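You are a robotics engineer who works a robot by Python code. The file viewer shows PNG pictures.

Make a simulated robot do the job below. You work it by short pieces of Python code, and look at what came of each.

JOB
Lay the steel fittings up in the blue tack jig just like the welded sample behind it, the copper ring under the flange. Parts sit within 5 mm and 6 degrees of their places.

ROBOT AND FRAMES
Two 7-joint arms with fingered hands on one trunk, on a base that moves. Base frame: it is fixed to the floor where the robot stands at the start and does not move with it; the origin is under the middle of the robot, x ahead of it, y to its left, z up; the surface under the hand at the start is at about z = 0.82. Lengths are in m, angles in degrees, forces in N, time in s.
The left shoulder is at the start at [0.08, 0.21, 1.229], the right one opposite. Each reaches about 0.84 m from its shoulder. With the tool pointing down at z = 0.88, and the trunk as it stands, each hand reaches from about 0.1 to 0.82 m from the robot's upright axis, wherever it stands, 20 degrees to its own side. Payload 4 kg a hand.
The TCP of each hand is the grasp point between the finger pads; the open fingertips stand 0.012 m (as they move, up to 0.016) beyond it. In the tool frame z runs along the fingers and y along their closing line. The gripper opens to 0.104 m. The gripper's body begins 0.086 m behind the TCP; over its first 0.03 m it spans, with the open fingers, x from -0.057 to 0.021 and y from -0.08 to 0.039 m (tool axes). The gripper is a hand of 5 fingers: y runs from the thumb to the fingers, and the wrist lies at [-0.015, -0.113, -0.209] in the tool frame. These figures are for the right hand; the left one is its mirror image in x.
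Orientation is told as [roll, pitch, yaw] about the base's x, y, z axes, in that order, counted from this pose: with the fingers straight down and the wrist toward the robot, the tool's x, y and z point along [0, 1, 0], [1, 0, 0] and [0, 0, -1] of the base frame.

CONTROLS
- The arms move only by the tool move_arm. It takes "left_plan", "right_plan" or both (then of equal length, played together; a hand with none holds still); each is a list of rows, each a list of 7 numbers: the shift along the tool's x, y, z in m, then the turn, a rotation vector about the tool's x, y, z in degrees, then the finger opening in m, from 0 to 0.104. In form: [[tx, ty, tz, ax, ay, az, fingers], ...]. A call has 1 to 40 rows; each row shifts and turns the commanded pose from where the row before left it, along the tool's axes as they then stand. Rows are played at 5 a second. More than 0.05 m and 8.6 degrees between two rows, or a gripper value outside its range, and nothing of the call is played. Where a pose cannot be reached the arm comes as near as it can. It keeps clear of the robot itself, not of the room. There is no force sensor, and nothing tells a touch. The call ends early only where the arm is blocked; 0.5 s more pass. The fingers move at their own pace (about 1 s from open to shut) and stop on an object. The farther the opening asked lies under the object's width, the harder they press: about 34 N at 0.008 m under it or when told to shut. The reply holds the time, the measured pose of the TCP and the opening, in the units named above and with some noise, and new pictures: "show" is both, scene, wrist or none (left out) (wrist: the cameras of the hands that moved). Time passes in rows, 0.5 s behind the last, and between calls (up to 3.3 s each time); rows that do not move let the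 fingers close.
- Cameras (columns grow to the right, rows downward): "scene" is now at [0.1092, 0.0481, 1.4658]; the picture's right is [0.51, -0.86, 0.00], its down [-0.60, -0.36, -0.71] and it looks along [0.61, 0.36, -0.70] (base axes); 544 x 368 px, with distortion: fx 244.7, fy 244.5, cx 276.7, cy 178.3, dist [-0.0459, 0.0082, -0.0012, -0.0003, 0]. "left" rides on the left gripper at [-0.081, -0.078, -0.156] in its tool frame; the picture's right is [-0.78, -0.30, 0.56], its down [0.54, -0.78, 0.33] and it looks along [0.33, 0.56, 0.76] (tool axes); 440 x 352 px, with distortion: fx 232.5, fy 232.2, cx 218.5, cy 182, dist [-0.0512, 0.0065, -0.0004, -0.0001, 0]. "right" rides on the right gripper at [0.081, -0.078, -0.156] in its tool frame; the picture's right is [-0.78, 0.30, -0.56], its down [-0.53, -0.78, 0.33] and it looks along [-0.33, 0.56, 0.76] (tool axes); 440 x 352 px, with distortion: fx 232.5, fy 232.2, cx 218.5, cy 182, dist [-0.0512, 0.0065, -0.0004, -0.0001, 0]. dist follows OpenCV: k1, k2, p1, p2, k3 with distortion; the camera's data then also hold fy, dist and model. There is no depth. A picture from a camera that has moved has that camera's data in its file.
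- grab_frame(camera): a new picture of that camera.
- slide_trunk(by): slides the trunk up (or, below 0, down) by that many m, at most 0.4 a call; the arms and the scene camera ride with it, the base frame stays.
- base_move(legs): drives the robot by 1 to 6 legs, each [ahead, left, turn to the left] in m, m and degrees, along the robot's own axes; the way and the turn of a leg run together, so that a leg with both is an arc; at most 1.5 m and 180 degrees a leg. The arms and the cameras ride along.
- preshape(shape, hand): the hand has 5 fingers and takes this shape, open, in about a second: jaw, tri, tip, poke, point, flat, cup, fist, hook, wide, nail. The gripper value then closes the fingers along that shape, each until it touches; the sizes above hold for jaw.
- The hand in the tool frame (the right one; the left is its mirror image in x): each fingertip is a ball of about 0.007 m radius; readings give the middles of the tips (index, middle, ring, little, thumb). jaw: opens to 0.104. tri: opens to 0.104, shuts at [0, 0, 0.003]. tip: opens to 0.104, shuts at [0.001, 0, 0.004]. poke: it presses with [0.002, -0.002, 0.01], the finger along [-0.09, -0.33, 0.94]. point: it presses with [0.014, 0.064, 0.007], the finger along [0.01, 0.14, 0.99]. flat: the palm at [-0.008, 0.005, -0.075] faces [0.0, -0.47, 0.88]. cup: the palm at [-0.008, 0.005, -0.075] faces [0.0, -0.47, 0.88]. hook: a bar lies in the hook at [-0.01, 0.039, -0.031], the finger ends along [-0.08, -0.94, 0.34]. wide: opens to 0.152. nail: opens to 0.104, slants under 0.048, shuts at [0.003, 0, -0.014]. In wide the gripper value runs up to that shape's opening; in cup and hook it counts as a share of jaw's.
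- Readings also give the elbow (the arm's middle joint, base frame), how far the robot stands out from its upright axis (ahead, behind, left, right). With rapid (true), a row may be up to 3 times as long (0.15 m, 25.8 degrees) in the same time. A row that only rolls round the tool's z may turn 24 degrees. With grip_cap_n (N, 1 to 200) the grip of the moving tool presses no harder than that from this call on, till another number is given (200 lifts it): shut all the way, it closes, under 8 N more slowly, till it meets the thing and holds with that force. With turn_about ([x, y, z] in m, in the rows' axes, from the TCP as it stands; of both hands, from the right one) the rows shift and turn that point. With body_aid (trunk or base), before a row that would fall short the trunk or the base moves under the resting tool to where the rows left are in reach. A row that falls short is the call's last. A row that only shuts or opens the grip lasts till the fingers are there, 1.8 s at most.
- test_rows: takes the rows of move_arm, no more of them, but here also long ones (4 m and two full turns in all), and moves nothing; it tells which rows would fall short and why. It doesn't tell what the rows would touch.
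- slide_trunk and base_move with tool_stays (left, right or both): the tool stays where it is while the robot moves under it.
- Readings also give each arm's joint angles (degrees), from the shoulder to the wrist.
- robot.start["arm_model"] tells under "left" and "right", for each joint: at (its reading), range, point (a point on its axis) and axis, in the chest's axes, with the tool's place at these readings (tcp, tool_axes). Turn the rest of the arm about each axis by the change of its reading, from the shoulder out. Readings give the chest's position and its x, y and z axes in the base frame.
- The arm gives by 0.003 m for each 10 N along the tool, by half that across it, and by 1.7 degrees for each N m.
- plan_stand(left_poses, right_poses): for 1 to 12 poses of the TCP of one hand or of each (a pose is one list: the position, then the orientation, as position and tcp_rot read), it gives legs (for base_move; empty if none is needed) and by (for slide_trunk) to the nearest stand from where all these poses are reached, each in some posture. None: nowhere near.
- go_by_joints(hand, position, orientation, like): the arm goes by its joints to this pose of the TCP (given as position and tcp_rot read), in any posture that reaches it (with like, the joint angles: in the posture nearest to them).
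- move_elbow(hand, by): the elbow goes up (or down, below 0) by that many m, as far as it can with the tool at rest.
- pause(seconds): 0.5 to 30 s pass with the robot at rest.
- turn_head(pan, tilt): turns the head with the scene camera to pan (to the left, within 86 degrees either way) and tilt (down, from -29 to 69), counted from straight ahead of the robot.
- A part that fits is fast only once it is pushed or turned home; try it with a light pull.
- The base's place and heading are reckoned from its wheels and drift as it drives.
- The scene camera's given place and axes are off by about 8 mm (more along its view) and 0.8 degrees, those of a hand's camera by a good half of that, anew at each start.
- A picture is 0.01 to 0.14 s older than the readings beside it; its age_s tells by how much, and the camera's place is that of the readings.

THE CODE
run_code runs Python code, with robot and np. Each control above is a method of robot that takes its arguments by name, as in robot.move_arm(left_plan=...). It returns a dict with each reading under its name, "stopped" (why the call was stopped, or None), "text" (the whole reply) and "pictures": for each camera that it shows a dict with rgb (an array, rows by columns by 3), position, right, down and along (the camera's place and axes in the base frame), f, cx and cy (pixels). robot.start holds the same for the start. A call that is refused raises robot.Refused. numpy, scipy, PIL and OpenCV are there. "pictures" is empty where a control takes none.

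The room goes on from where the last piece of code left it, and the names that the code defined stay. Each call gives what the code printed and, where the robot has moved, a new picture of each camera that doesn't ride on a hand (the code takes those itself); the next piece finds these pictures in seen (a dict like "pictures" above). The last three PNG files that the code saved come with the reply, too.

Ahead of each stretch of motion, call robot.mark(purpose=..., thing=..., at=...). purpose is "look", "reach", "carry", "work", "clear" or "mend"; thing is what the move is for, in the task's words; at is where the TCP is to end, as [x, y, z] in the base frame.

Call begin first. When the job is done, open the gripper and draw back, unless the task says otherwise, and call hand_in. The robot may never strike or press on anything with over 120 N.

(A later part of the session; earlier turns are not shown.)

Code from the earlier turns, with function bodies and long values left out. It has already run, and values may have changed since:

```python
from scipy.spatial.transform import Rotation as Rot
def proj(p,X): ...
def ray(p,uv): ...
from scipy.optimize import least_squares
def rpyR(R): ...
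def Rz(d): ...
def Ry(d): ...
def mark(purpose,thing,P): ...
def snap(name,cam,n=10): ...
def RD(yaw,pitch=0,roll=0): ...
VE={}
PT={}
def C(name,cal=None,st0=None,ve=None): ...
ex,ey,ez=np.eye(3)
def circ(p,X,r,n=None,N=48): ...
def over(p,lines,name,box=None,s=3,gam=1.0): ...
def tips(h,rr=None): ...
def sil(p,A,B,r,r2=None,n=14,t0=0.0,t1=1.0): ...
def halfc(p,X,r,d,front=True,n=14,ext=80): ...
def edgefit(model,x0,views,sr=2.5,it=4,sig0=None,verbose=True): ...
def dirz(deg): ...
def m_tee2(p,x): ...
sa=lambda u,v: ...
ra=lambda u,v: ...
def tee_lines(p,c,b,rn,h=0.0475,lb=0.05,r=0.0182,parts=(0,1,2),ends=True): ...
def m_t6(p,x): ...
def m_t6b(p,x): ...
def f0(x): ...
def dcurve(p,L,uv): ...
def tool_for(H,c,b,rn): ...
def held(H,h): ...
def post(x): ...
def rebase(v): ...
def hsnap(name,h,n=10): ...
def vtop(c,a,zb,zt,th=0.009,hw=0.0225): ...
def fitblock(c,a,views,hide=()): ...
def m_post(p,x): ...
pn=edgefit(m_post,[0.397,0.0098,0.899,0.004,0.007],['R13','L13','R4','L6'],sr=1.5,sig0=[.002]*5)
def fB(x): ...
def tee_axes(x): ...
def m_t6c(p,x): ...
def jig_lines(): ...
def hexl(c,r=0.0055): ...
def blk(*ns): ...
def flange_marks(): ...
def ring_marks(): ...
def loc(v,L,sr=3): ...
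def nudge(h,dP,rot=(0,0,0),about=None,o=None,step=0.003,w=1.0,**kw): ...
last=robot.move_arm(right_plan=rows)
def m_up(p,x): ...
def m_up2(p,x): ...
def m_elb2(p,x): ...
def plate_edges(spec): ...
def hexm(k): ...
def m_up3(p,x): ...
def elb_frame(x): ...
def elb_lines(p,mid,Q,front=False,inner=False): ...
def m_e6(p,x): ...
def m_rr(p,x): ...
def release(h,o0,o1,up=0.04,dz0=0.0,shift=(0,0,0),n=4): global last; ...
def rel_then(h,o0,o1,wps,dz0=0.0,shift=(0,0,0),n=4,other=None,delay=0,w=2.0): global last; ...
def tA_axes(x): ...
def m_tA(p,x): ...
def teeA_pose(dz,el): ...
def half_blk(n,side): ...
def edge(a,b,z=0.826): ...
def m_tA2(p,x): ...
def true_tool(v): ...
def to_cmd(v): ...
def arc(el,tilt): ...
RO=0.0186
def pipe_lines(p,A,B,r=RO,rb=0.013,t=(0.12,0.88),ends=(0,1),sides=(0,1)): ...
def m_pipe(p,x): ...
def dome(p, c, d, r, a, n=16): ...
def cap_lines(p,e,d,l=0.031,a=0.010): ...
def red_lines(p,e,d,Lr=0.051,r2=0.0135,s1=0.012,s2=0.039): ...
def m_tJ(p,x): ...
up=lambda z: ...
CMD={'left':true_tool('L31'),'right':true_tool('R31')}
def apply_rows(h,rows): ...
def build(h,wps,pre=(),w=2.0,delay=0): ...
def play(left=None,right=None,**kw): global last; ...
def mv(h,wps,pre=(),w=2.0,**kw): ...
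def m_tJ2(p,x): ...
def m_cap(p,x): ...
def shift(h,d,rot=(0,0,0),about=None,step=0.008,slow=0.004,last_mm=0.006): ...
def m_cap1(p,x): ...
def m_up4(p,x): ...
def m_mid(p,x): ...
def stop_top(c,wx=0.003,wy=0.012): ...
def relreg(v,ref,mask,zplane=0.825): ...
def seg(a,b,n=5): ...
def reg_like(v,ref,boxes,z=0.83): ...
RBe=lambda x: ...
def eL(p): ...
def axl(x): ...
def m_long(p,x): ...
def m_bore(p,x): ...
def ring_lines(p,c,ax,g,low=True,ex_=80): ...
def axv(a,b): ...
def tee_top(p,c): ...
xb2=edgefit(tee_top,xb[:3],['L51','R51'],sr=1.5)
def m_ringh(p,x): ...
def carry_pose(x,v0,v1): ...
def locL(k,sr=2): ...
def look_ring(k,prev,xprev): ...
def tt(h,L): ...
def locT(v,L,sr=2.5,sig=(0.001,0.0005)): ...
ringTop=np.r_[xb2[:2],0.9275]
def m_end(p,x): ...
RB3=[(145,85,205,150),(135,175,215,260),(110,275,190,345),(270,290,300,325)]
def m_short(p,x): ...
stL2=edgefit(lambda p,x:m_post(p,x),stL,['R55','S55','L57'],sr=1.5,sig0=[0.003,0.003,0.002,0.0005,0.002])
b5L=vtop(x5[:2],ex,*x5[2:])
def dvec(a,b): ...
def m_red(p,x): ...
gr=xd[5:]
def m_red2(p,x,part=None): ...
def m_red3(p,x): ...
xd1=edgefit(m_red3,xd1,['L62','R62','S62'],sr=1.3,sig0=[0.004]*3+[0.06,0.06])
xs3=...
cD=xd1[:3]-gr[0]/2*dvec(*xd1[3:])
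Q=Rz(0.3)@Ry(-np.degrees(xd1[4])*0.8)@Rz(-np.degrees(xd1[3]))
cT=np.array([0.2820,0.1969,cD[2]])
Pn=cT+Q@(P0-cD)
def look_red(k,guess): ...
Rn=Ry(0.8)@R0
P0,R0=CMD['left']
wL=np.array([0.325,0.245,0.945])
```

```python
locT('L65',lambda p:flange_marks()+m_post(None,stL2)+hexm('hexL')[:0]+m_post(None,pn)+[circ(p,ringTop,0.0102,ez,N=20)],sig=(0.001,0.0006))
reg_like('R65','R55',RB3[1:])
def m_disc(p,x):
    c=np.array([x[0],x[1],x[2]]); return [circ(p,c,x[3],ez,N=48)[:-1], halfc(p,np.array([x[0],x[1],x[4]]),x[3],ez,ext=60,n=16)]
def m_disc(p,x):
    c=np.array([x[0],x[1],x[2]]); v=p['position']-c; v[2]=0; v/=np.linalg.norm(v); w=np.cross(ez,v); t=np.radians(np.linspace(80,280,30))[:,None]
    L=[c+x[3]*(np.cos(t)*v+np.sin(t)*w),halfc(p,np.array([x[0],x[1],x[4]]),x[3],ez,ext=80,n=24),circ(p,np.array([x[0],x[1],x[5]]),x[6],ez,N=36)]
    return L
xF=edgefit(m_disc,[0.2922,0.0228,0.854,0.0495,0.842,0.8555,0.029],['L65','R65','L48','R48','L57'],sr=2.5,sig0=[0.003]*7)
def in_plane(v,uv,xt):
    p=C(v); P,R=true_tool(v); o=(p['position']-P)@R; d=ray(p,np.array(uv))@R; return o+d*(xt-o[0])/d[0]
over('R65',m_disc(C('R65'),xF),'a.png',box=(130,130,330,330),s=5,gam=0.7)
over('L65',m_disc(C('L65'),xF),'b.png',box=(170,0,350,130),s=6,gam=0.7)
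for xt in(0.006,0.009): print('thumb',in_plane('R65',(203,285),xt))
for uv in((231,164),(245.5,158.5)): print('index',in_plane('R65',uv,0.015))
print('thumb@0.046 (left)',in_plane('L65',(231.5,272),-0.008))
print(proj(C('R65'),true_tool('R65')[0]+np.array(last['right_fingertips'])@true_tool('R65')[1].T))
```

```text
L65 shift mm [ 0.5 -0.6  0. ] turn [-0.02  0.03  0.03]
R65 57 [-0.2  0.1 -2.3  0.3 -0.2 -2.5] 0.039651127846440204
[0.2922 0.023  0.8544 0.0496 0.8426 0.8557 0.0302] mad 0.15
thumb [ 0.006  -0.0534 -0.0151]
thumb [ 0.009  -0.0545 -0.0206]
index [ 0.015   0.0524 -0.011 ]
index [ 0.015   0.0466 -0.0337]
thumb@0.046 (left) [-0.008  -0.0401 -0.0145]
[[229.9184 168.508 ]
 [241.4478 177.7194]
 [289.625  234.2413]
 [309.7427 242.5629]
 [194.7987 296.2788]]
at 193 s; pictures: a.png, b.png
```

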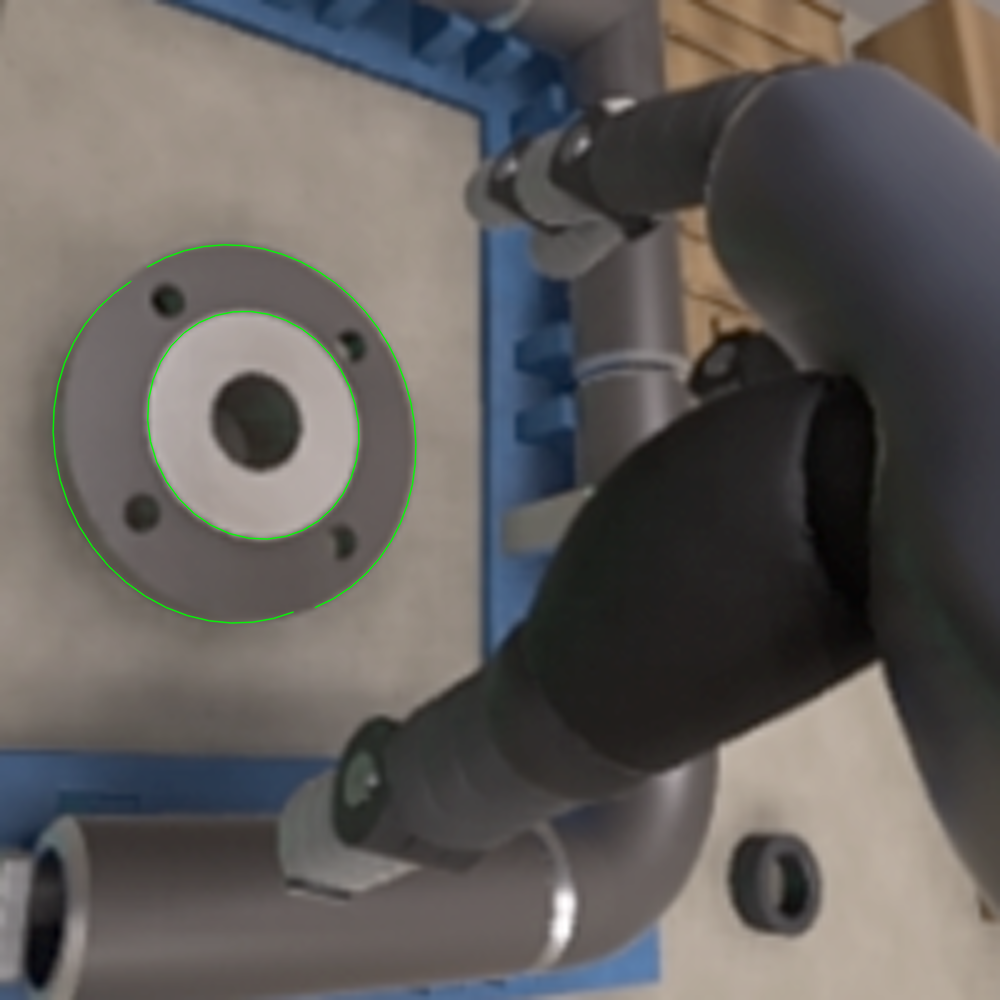

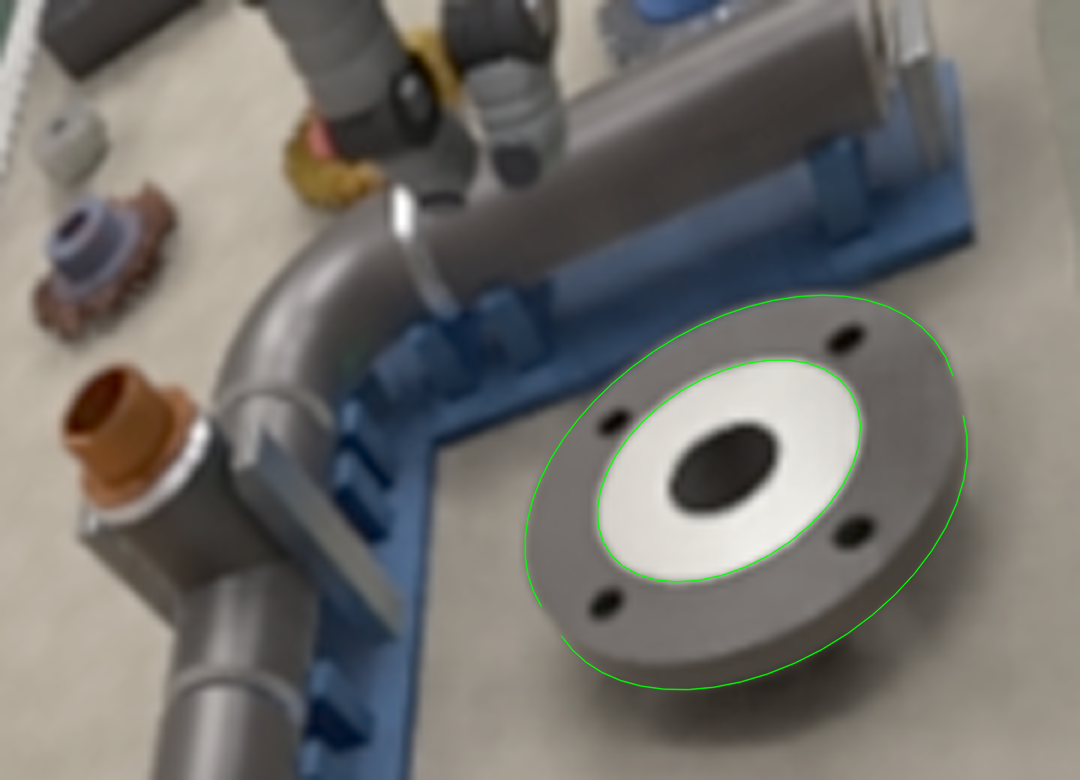

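```python
gF=np.array([xF[0],xF[1],0.8515]); RF=RD(70); fT=np.array([xb2[0],xb2[1],0.9451])
tt('right',[(gF+up(0.06),RF),(gF,RF),(gF+up(0.10),RF),(fT+[-0.05,0.005,0.035],RF),(fT+up(0.03),RD(71)),(fT,RD(71)),(fT+up(0.06),RD(71))])
mark('reach','flange',gF)
mv('right',[(gF+up(0.055)+[0,-0.004,0],RF,0.104,0.025),(gF+up(0.022),RF,0.104,0.011)])
hsnap('R66','right',10); hsnap('L66','left',10)
def face(p,c=None): return m_disc(p,xF)[2:]
locT('R66',lambda p:flange_marks()+face(p)+m_post(None,pn)+m_post(None,stL2),sr=3,sig=(0.001,0.0005))
Pt,Rt=true_tool('R66'); print(Pt,rpyR(Rt),CMD['right'][0],'flange in tool',(np.array([xF[0],xF[1],0.8544])-Pt)@Rt, np.array(last['right_fingertips']))
over('R66',flange_marks()+m_disc(C('R66'),xF),'a.png',s=2.5,gam=0.7); over('L66',[],'b.png',box=(170,0,380,130),s=5,gam=0.7)
```

```text
every row is in reach
right t 194.6 at [0.2929 0.0245 0.8734] [-0.3 -0.1 70. ] err [ 0.7  1.5 -0.1] [-0.  -0.3 -0. ] open 0.0988 q [ 33.  -8. -62. 120.  17. -88. -39.]
R66 shift mm [-0.8 -0.2  0.7] turn [-0.02 -0.01  0.01]
[0.2921 0.0243 0.8742] [-0.3136 -0.0885 70.0064] [0.2922 0.023  0.8735] flange in tool [-0.0004 -0.0012  0.0198] [[ 0.0079  0.059   0.0027]
 [-0.0086  0.0594  0.0042]
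 [-0.0252 -0.0067 -0.0546]
 [-0.0372 -0.0085 -0.0624]
 [-0.0001 -0.0595  0.0023]]
at 195 s; pictures: scene, a.png, b.png
```

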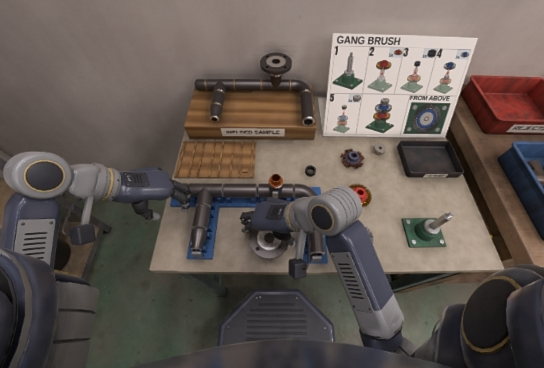

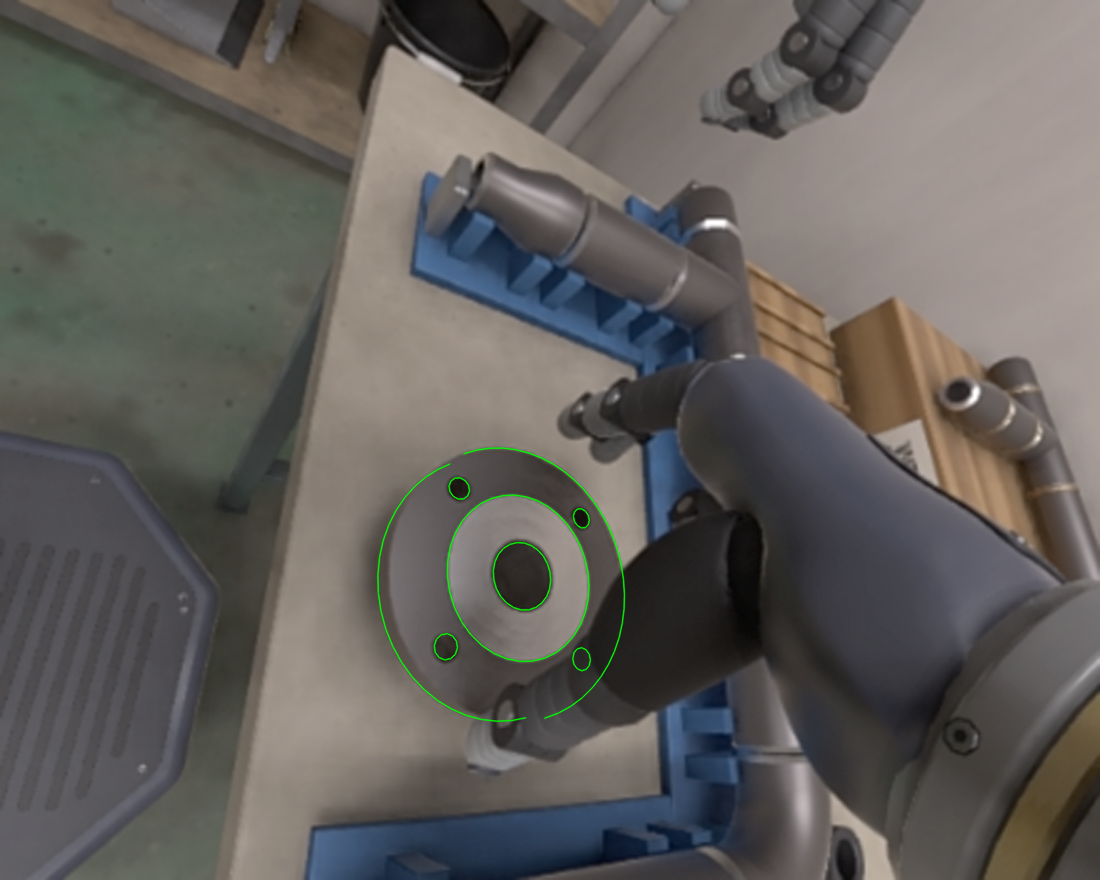

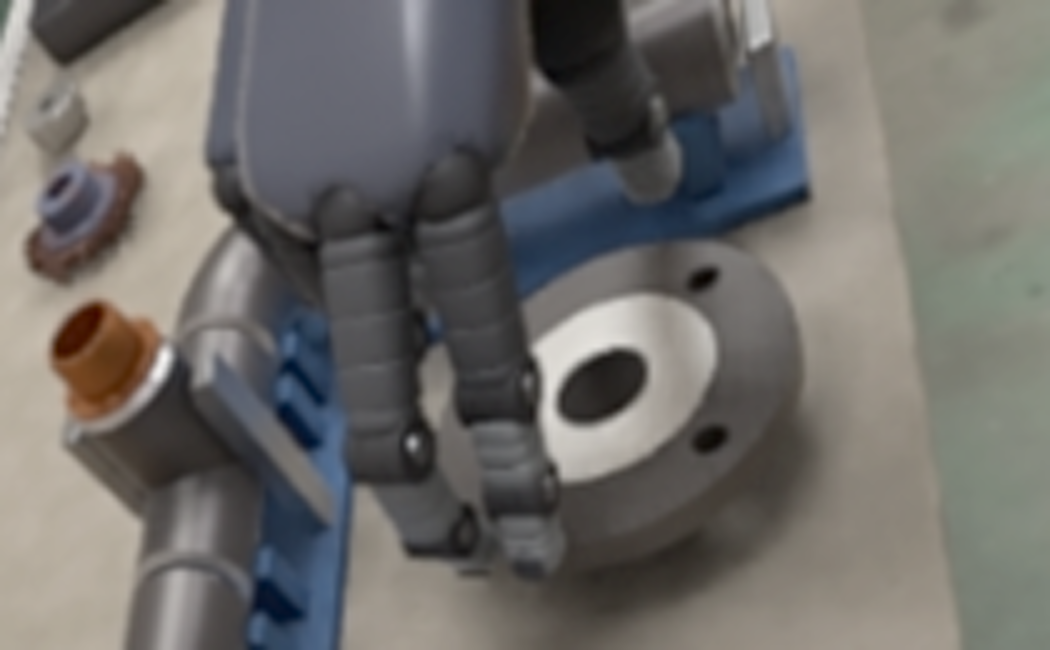

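```python
P0,R0=CMD['right']; Pn=P0+(gF-Pt); Rn=RF@Rt.T@R0
mv('right',[(Pn+up(0.014),Rn,0.104,0.006),(Pn,Rn,0.104,0.005)],w=1.2)
hsnap('R67','right',10); hsnap('L67','left',10)
locT('R67',lambda p:blk('b3')[:0]+m_post(None,stL2)+red_lines(p,[0.308,0.1968,0.861],-ex,*gr)+pipe_lines(p,[0.3098,0.197,0.861],[0.3698,0.1973,0.861],ends=())+flange_marks()[:3]+face(p),sr=3,sig=(0.001,0.0005))
Pt,Rt=true_tool('R67'); print(Pt,rpyR(Rt),CMD['right'][0],'flange in tool',(np.array([xF[0],xF[1],0.8544])-Pt)@Rt, np.array(last['right_fingertips']))
over('R67',flange_marks()+m_disc(C('R67'),xF),'a.png',box=(130,140,310,330),s=5,gam=0.7); over('L67',flange_marks(),'b.png',box=(170,0,380,140),s=5,gam=0.7)
```

```text
right t 196.1 at [0.292  0.0215 0.8518] [-0.4 -0.1 70. ] err [-0.4 -0.2  1. ] [-0.1 -0.7  0. ] open 0.0988 q [ 32. -13. -57. 118.  16. -84. -46.]
R67 shift mm [-0.1  0.6 -0.5] turn [0.   0.01 0.22]
[0.2917 0.0226 0.8512] [-0.3911 -0.0994 70.2226] [0.2923 0.0217 0.8508] flange in tool [-0.0004  0.0006 -0.0032] [[ 0.0079  0.059   0.0027]
 [-0.0086  0.0594  0.0042]
 [-0.0252 -0.0067 -0.0546]
 [-0.0372 -0.0085 -0.0624]
 [-0.0001 -0.0595  0.0023]]
at 196 s; pictures: scene, a.png, b.png
```

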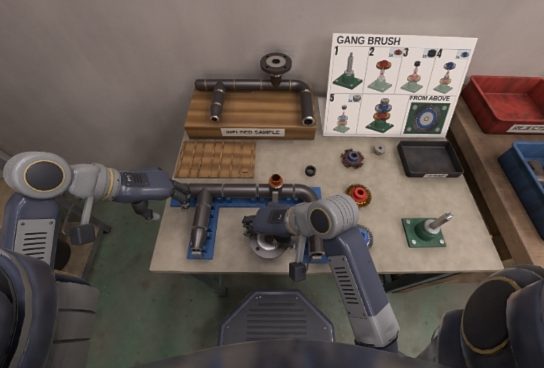

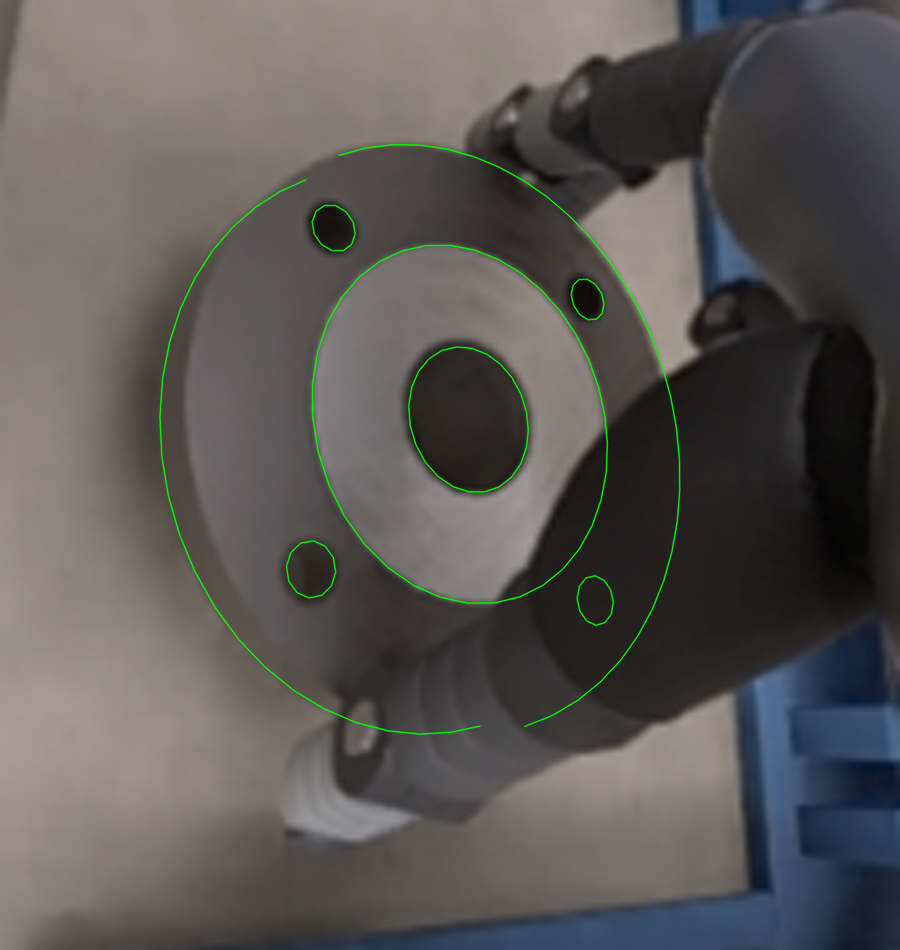

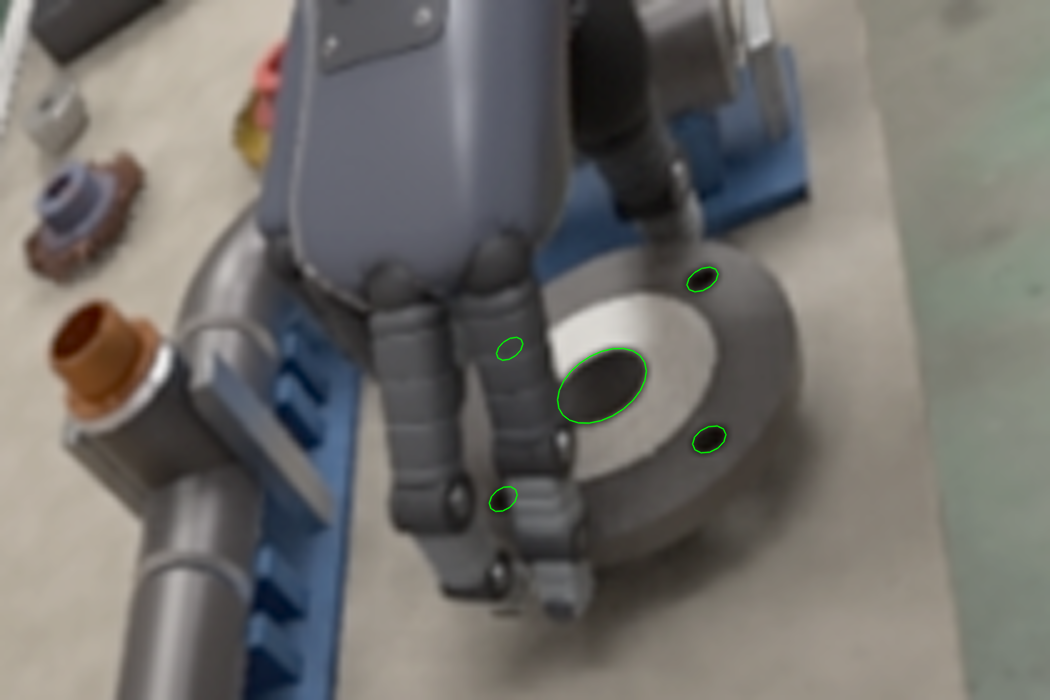

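```python
play(right=[[0,0,0,0,0,0,0.080]]); print(np.array(last['right_fingertips']))
hsnap('R68','right',10); hsnap('L68','left',10)
holes0=np.array([PT[k] for k in('fNR','fNL','fFL','fFR')]); hb=np.mean(np.linalg.norm(holes0[:,:2]-holes0[:,:2].mean(0),axis=1)); print(hb)
def fl_frame(x): 
    Q=Rot.from_rotvec([-x[4],x[3],0]).as_matrix()@Rz(np.degrees(x[5])); return np.array(x[:3]),Q
def m_flg(p,x,holes=(0,1,2,3),rim=True,neck=False):
    # x: centre of the raised face, lean toward x and y, turn
    c,Q=fl_frame(x); n=Q[:,2]; L=[circ(p,c,0.0124,n,N=24),circ(p,c,xF[6],n,N=36)]
    for i in holes: L.append(circ(p,c+Q@(hb*dirz((225,135,45,-45)[i]))-0.0013*n,0.0041,n,N=12))
    if rim: L.append(halfc(p,c-(xF[5]-xF[4])*n,xF[3],n,ext=60,n=24))
    if neck: L+=sil(p,c-0.024*n,c-0.033*n,RO,n=6)
    return L
mf=lambda p,x:m_flg(p,x,holes=(0,1,2) if p['cam']=='right' else (0,1))
VE['R68']=VE['R67'].copy()
xf0=edgefit(mf,[0.2922,0.0229,0.8557,0,0,-0.012],['R68'],sr=3,sig0=[0.003]*3+[0.05]*3); print(np.degrees(xf0[3:]))
over('R68',mf(C('R68'),xf0),'a.png',box=(130,140,310,330),s=5,gam=0.7); over('L68',flange_marks(),'b.png',box=(170,0,380,140),s=5,gam=0.7)
```

```text
right t 197.2 at [0.2915 0.021  0.8516] [-0.4  0.  70. ] err [-0.8 -0.6  0.8] [-0.2 -0.7  0. ] open 0.0939 q [ 32. -12. -58. 118.  16. -85. -45.]
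[[ 0.0092  0.0543  0.0042]
 [-0.0093  0.0539  0.0039]
 [-0.0251 -0.0071 -0.06  ]
 [-0.0352 -0.0081 -0.0669]
 [-0.0012 -0.0546  0.0026]]
0.039044276566537126
[ 0.2915  0.0235  0.8554  0.0083  0.0098 -0.0029] mad 0.21
[ 0.4779  0.5616 -0.1634]
at 197 s; pictures: scene, a.png, b.png
```

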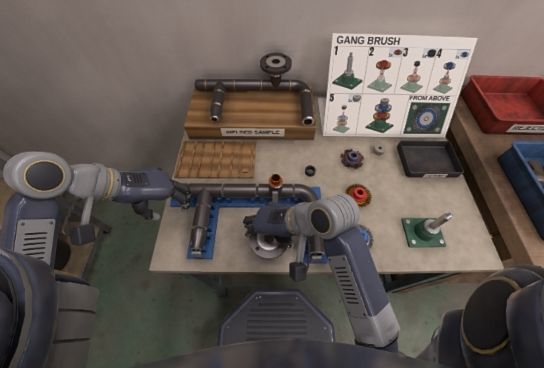

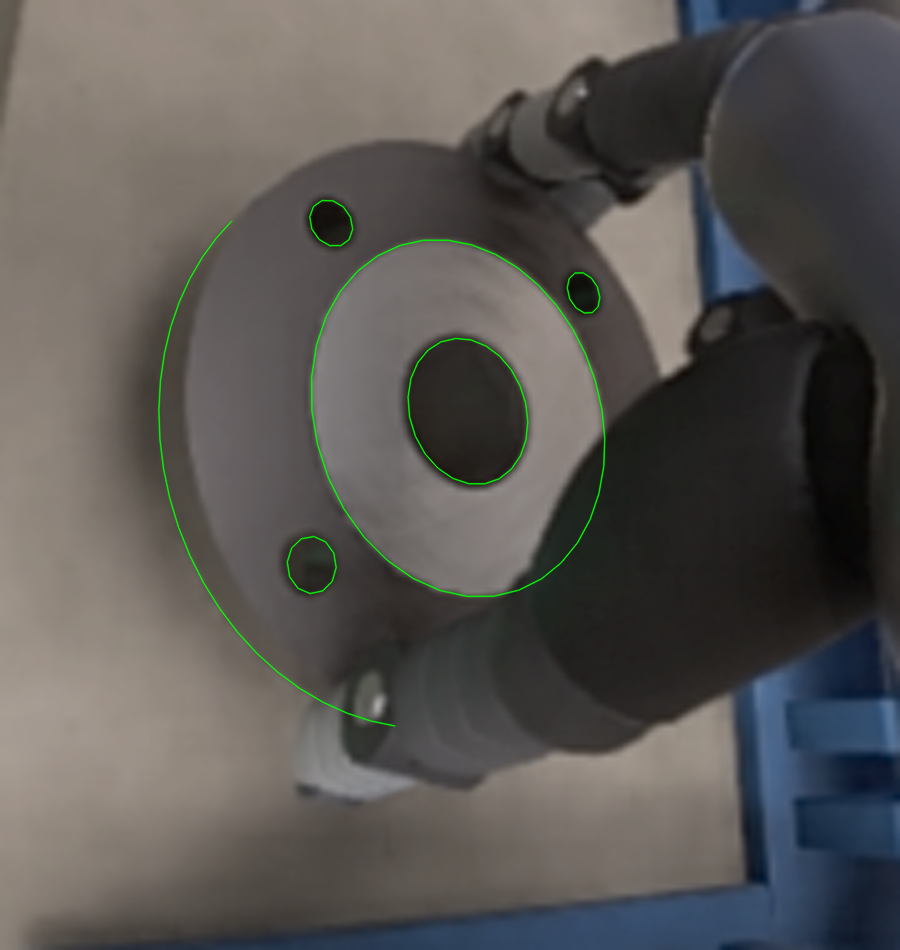

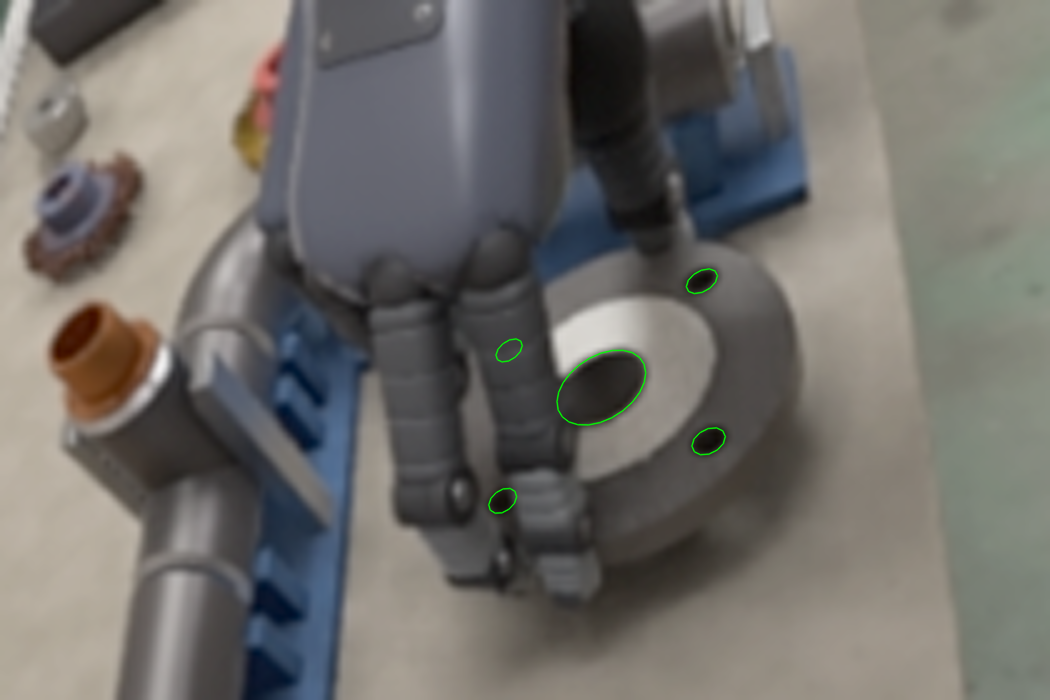

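```python
P0,R0=CMD['right']
mark('carry','flange',fT)
mv('right',[(P0+up(0.008),R0,None,0.004),(P0+up(0.016),R0,None,0.005)],w=1.2); print(np.array(last['right_fingertips']))
hsnap('R69','right',10); hsnap('L69','left',10)
def in_hand(v,x):
    P,R=true_tool(v); c,Q=fl_frame(x); return np.round((c-P)@R*1e3,1),np.round(np.degrees(Q[:,2]@R)[:2],1)
VE['R69']=VE['R67'].copy()
xf1=edgefit(mf,xf0+[0,0,0.015,0,0,0],['R69'],sr=4,sig0=[0.004]*3+[0.05]*3); xf1=edgefit(mf,xf1,['R69'],sr=1.5,sig0=[0.004]*3+[0.05]*3); print(np.degrees(xf1[3:]))
print(in_hand('R68',xf0),in_hand('R69',xf1))
over('R69',mf(C('R69'),xf1),'a.png',box=(130,140,310,330),s=5,gam=0.7); over('L69',mf(C('L69'),xf1),'b.png',box=(170,0,380,140),s=5,gam=0.7)
```

```text
right t 198.9 at [0.2922 0.0227 0.8665] [-0.1 -0.2 70. ] err [-0.2  1.1 -0.3] [ 0.1 -0.5  0. ] open 0.0839 q [ 32.  -9. -60. 119.  17. -87. -41.]
[[ 0.0095  0.0522  0.0026]
 [-0.0104  0.049   0.0046]
 [-0.0249 -0.0067 -0.059 ]
 [-0.0362 -0.0083 -0.0653]
 [ 0.0002 -0.0568  0.0005]]
[ 0.2937  0.0231  0.8675  0.0267 -0.0936 -0.037 ] mad 0.83
[ 0.2943  0.0229  0.8677  0.0688 -0.1207 -0.0402] mad 0.14
[ 3.9396 -6.9133 -2.3006]
(array([ 0.2,  1.4, -4.3]), array([-0.7,  0.7])) (array([-2.6,  0. , -1.7]), array([-6.1, -5. ]))
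at 199 s; pictures: scene, a.png, b.png
```

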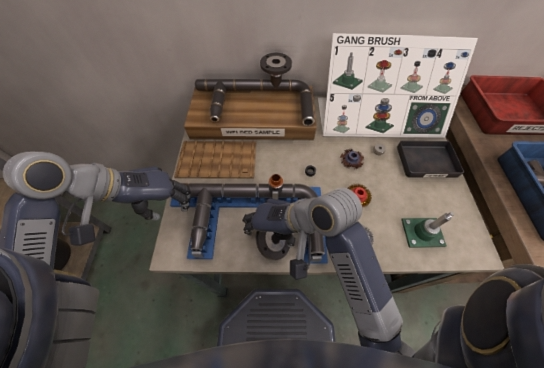

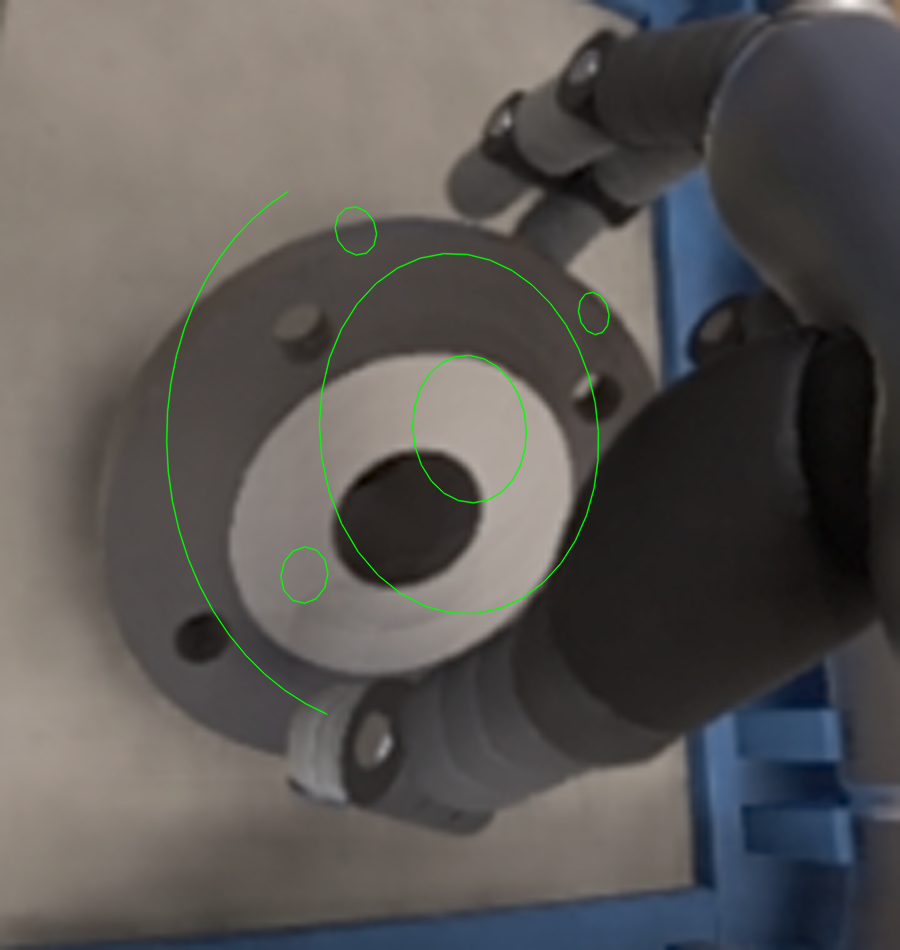

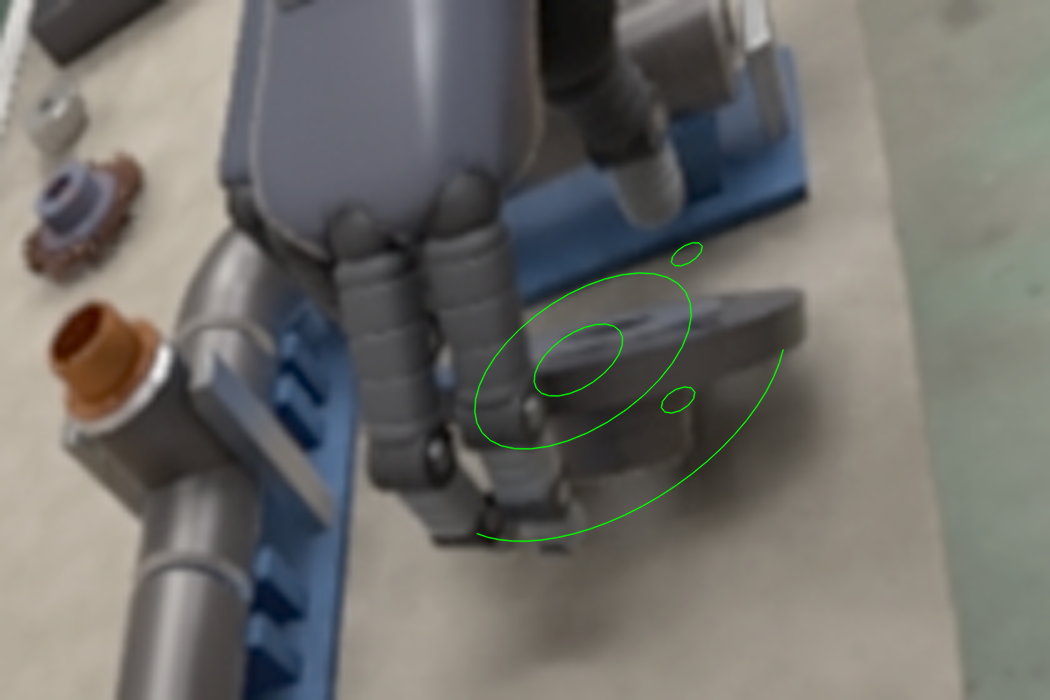

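```python
hsnap('R70','right',10); hsnap('L70','left',10); snap('S70','scene',10)
g=robot.grab_frame(camera='right'); print({k:v for k,v in g.items() if k not in('pictures','text')}.keys())
print(g['text'][:1500])
over('R70',[],'a.png',box=(110,120,330,340),s=4,gam=0.7); over('L70',[],'b.png',box=(170,0,380,140),s=5,gam=0.7); over('S70',[],'c.png',box=(220,170,340,280),s=8,gam=0.7)
```

```text
dict_keys(['stopped', 'taken'])
taken
at 199 s; pictures: a.png, b.png, c.png
```

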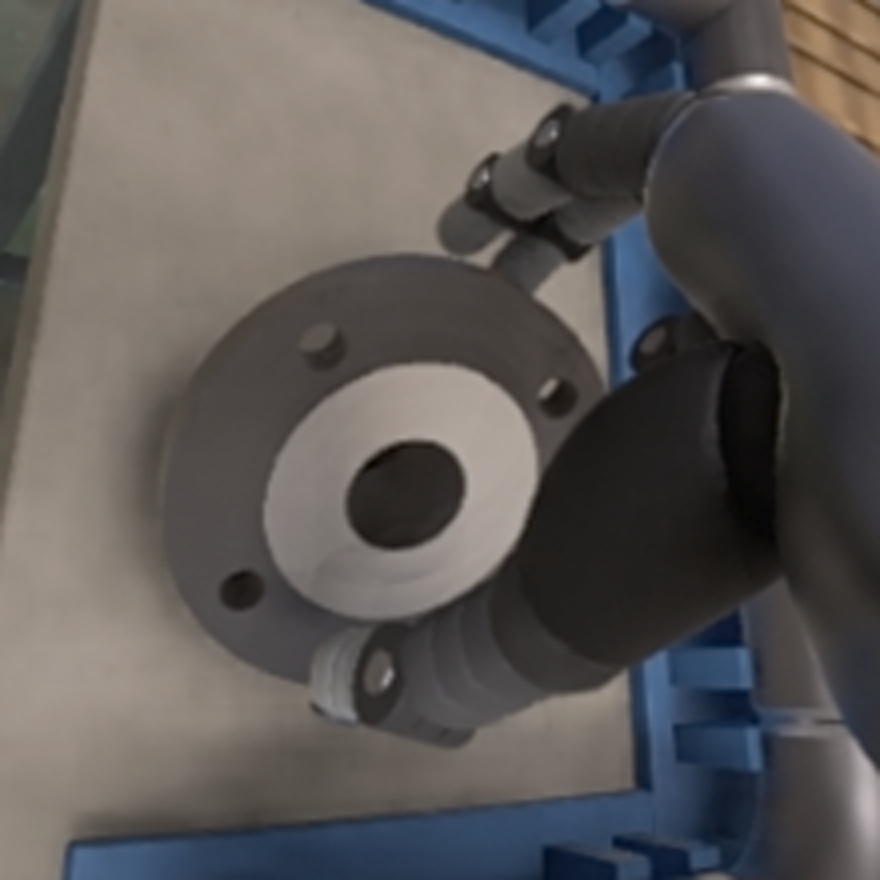

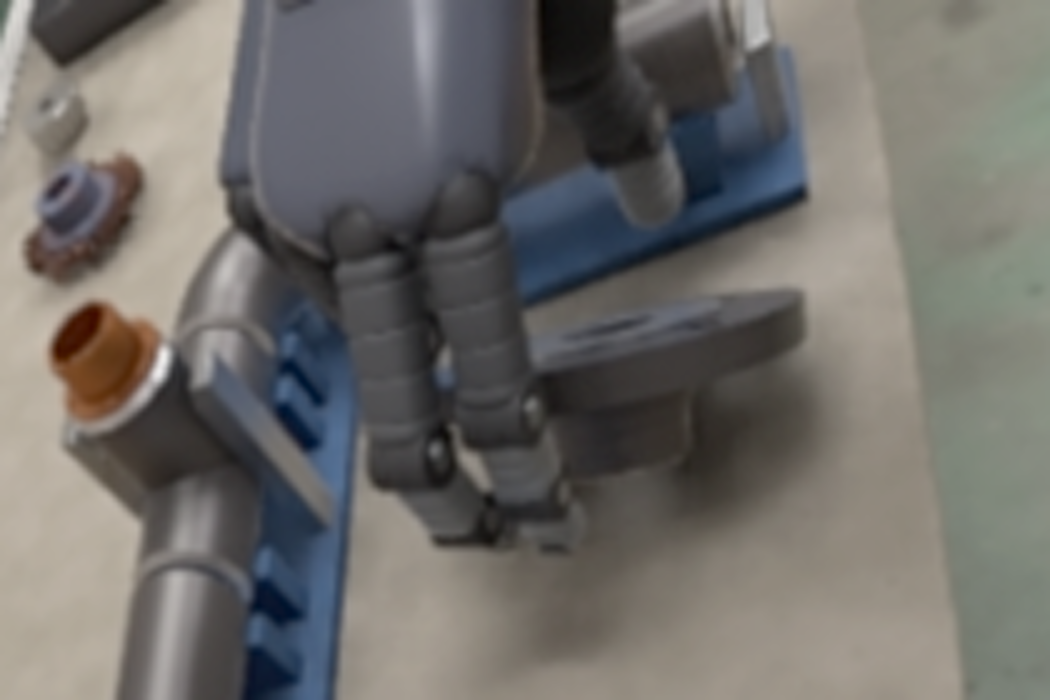

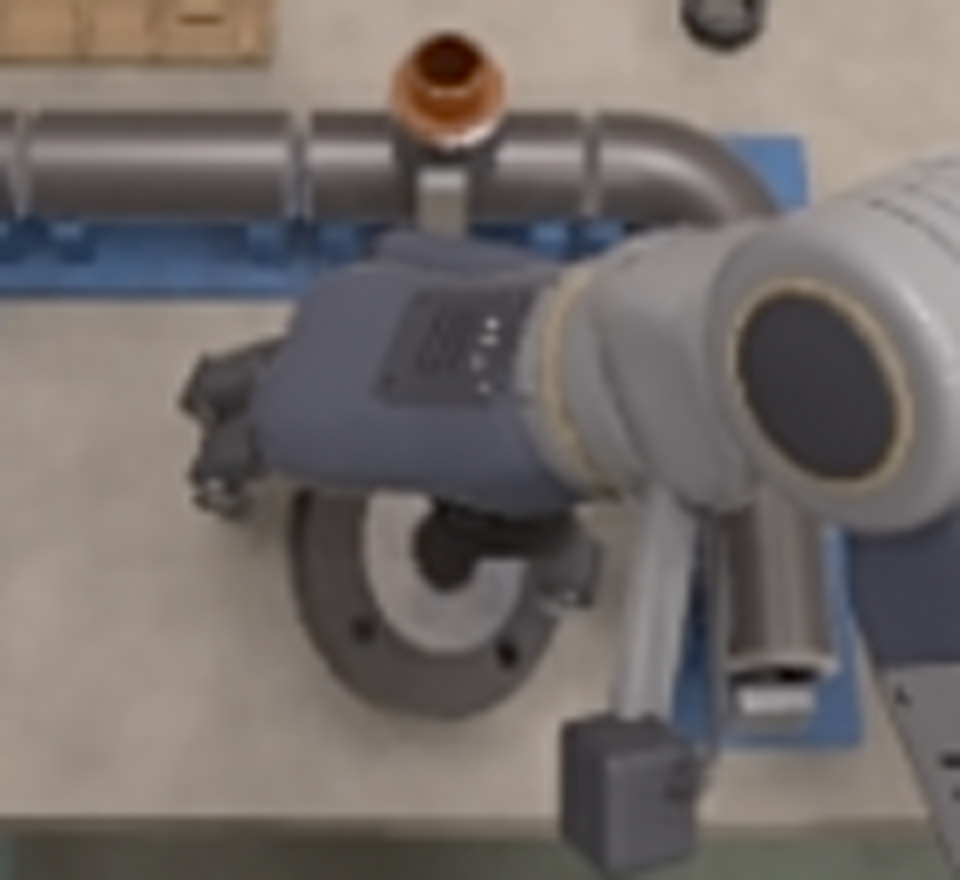

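```python
def fl_frame(x): 
    Q=Rot.from_rotvec([-x[4],x[3],0]).as_matrix()@Rz(np.degrees(x[5])); return np.array(x[:3]),Q
locT('R70',lambda p:m_post(None,stL2)+red_lines(p,[0.308,0.1968,0.861],-ex,*gr)+pipe_lines(p,[0.3098,0.197,0.861],[0.3698,0.1973,0.861],ends=())+edge(PT['RBnl'][:2],PT['inR'][:2],0.8245),sr=3,sig=(0.001,0.0005))
LB_=[(170,20,215,100),(255,165,345,240),(300,0,335,45),(190,100,235,190)]
reg_like('L70','L65',LB_)
obs={1:(190.1,205.9),2:(248.6,218.6),0:(169.9,267.1)}
def f(x):
    c,Q=fl_frame(x); p=C('R70'); o=[proj(p,(c+Q@(hb*dirz((225,135,45,-45)[i]))-0.0013*Q[:,2])[None])[0]-uv for i,uv in obs.items()]
    o.append(proj(p,c[None])[0]-(211.1,243.1)); o.append(proj(C('S70'),c[None])[0]-(220+447/8-.44,170+548/8-.44)); return np.concatenate(o)
s=least_squares(f,[0.285,0.003,0.856,-0.2,-0.55,0],x_scale=[.001]*3+[.02]*3); print(s.x,np.round(s.fun,1))
def mf2(p,x):
    if p['cam']=='right': return m_flg(p,x,holes=(0,1,2),rim=False)+[circ(p,fl_frame(x)[0]-0.0013*fl_frame(x)[1][:,2],xF[3],fl_frame(x)[1][:,2],N=60)]
    if p['cam']=='scene': return m_flg(p,x,holes=(0,1),rim=False)
    c,Q=fl_frame(x); n=Q[:,2]; return [halfc(p,c-0.0131*n,xF[3],n,ext=60,n=24),halfc(p,c-0.0013*n,xF[3],n,ext=60,n=24)]
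xt=edgefit(mf2,s.x,['R70','S70','L70'],sr=2,sig0=[0.004]*3+[0.1]*3); c,Q=fl_frame(xt); n=Q[:,2]
print('normal',n,'tilt',np.degrees(np.arccos(n[2])),'toward',np.degrees(np.arctan2(n[1],n[0])))
dn=-(ez-n*n[2]); dn/=np.linalg.norm(dn); print('low rim',c-0.0131*n+xF[3]*dn,'high rim top',c-0.0013*n-xF[3]*dn,'neck low',c-0.0357*n+RO*dn)
def neckl(p,x): c,Q=fl_frame(x); n=Q[:,2]; return sil(p,c-0.014*n,c-0.0327*n,RO)+[halfc(p,c-0.0327*n,RO,n)]
over('R70',mf2(C('R70'),xt),'a.png',box=(110,120,330,340),s=4,gam=0.7); over('L70',mf2(C('L70'),xt)+neckl(C('L70'),xt),'b.png',box=(230,20,350,130),s=8,gam=0.6); over('S70',mf2(C('S70'),xt),'c.png',box=(220,170,340,280),s=8,gam=0.7)
print(tips('right'))
```

```text
R70 shift mm [-1.4 -0.3  1.3] turn [-0.    0.01 -0.01]
L70 75 [ 0.4 -0.2 -0.2  0.5  0.8 -1.1] 0.1083258449912563
[ 0.2874  0.0073  0.859  -0.1359 -0.6403 -0.0166] [ 0.   0.   0.1  0.1  0.1  0.1 -0.1 -0.1 -0.4  0.5]
[ 0.2877  0.0069  0.8594 -0.1388 -0.6444 -0.0254] mad 0.24
normal [-0.1289 -0.5988  0.7905] tilt 37.769330604923304 toward -102.15146535954595
low rim [ 0.2811 -0.0236  0.8187] high rim top [0.2961 0.0459 0.8887] neck low [0.2892 0.0139 0.8198]
[[ 0.3011  0.075   0.8641]
 [ 0.3187  0.0652  0.8621]
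 [ 0.3131  0.0078  0.9255]
 [ 0.3232  0.0024  0.9318]
 [ 0.2725 -0.0306  0.8658]]
at 199 s; pictures: a.png, b.png, c.png
```

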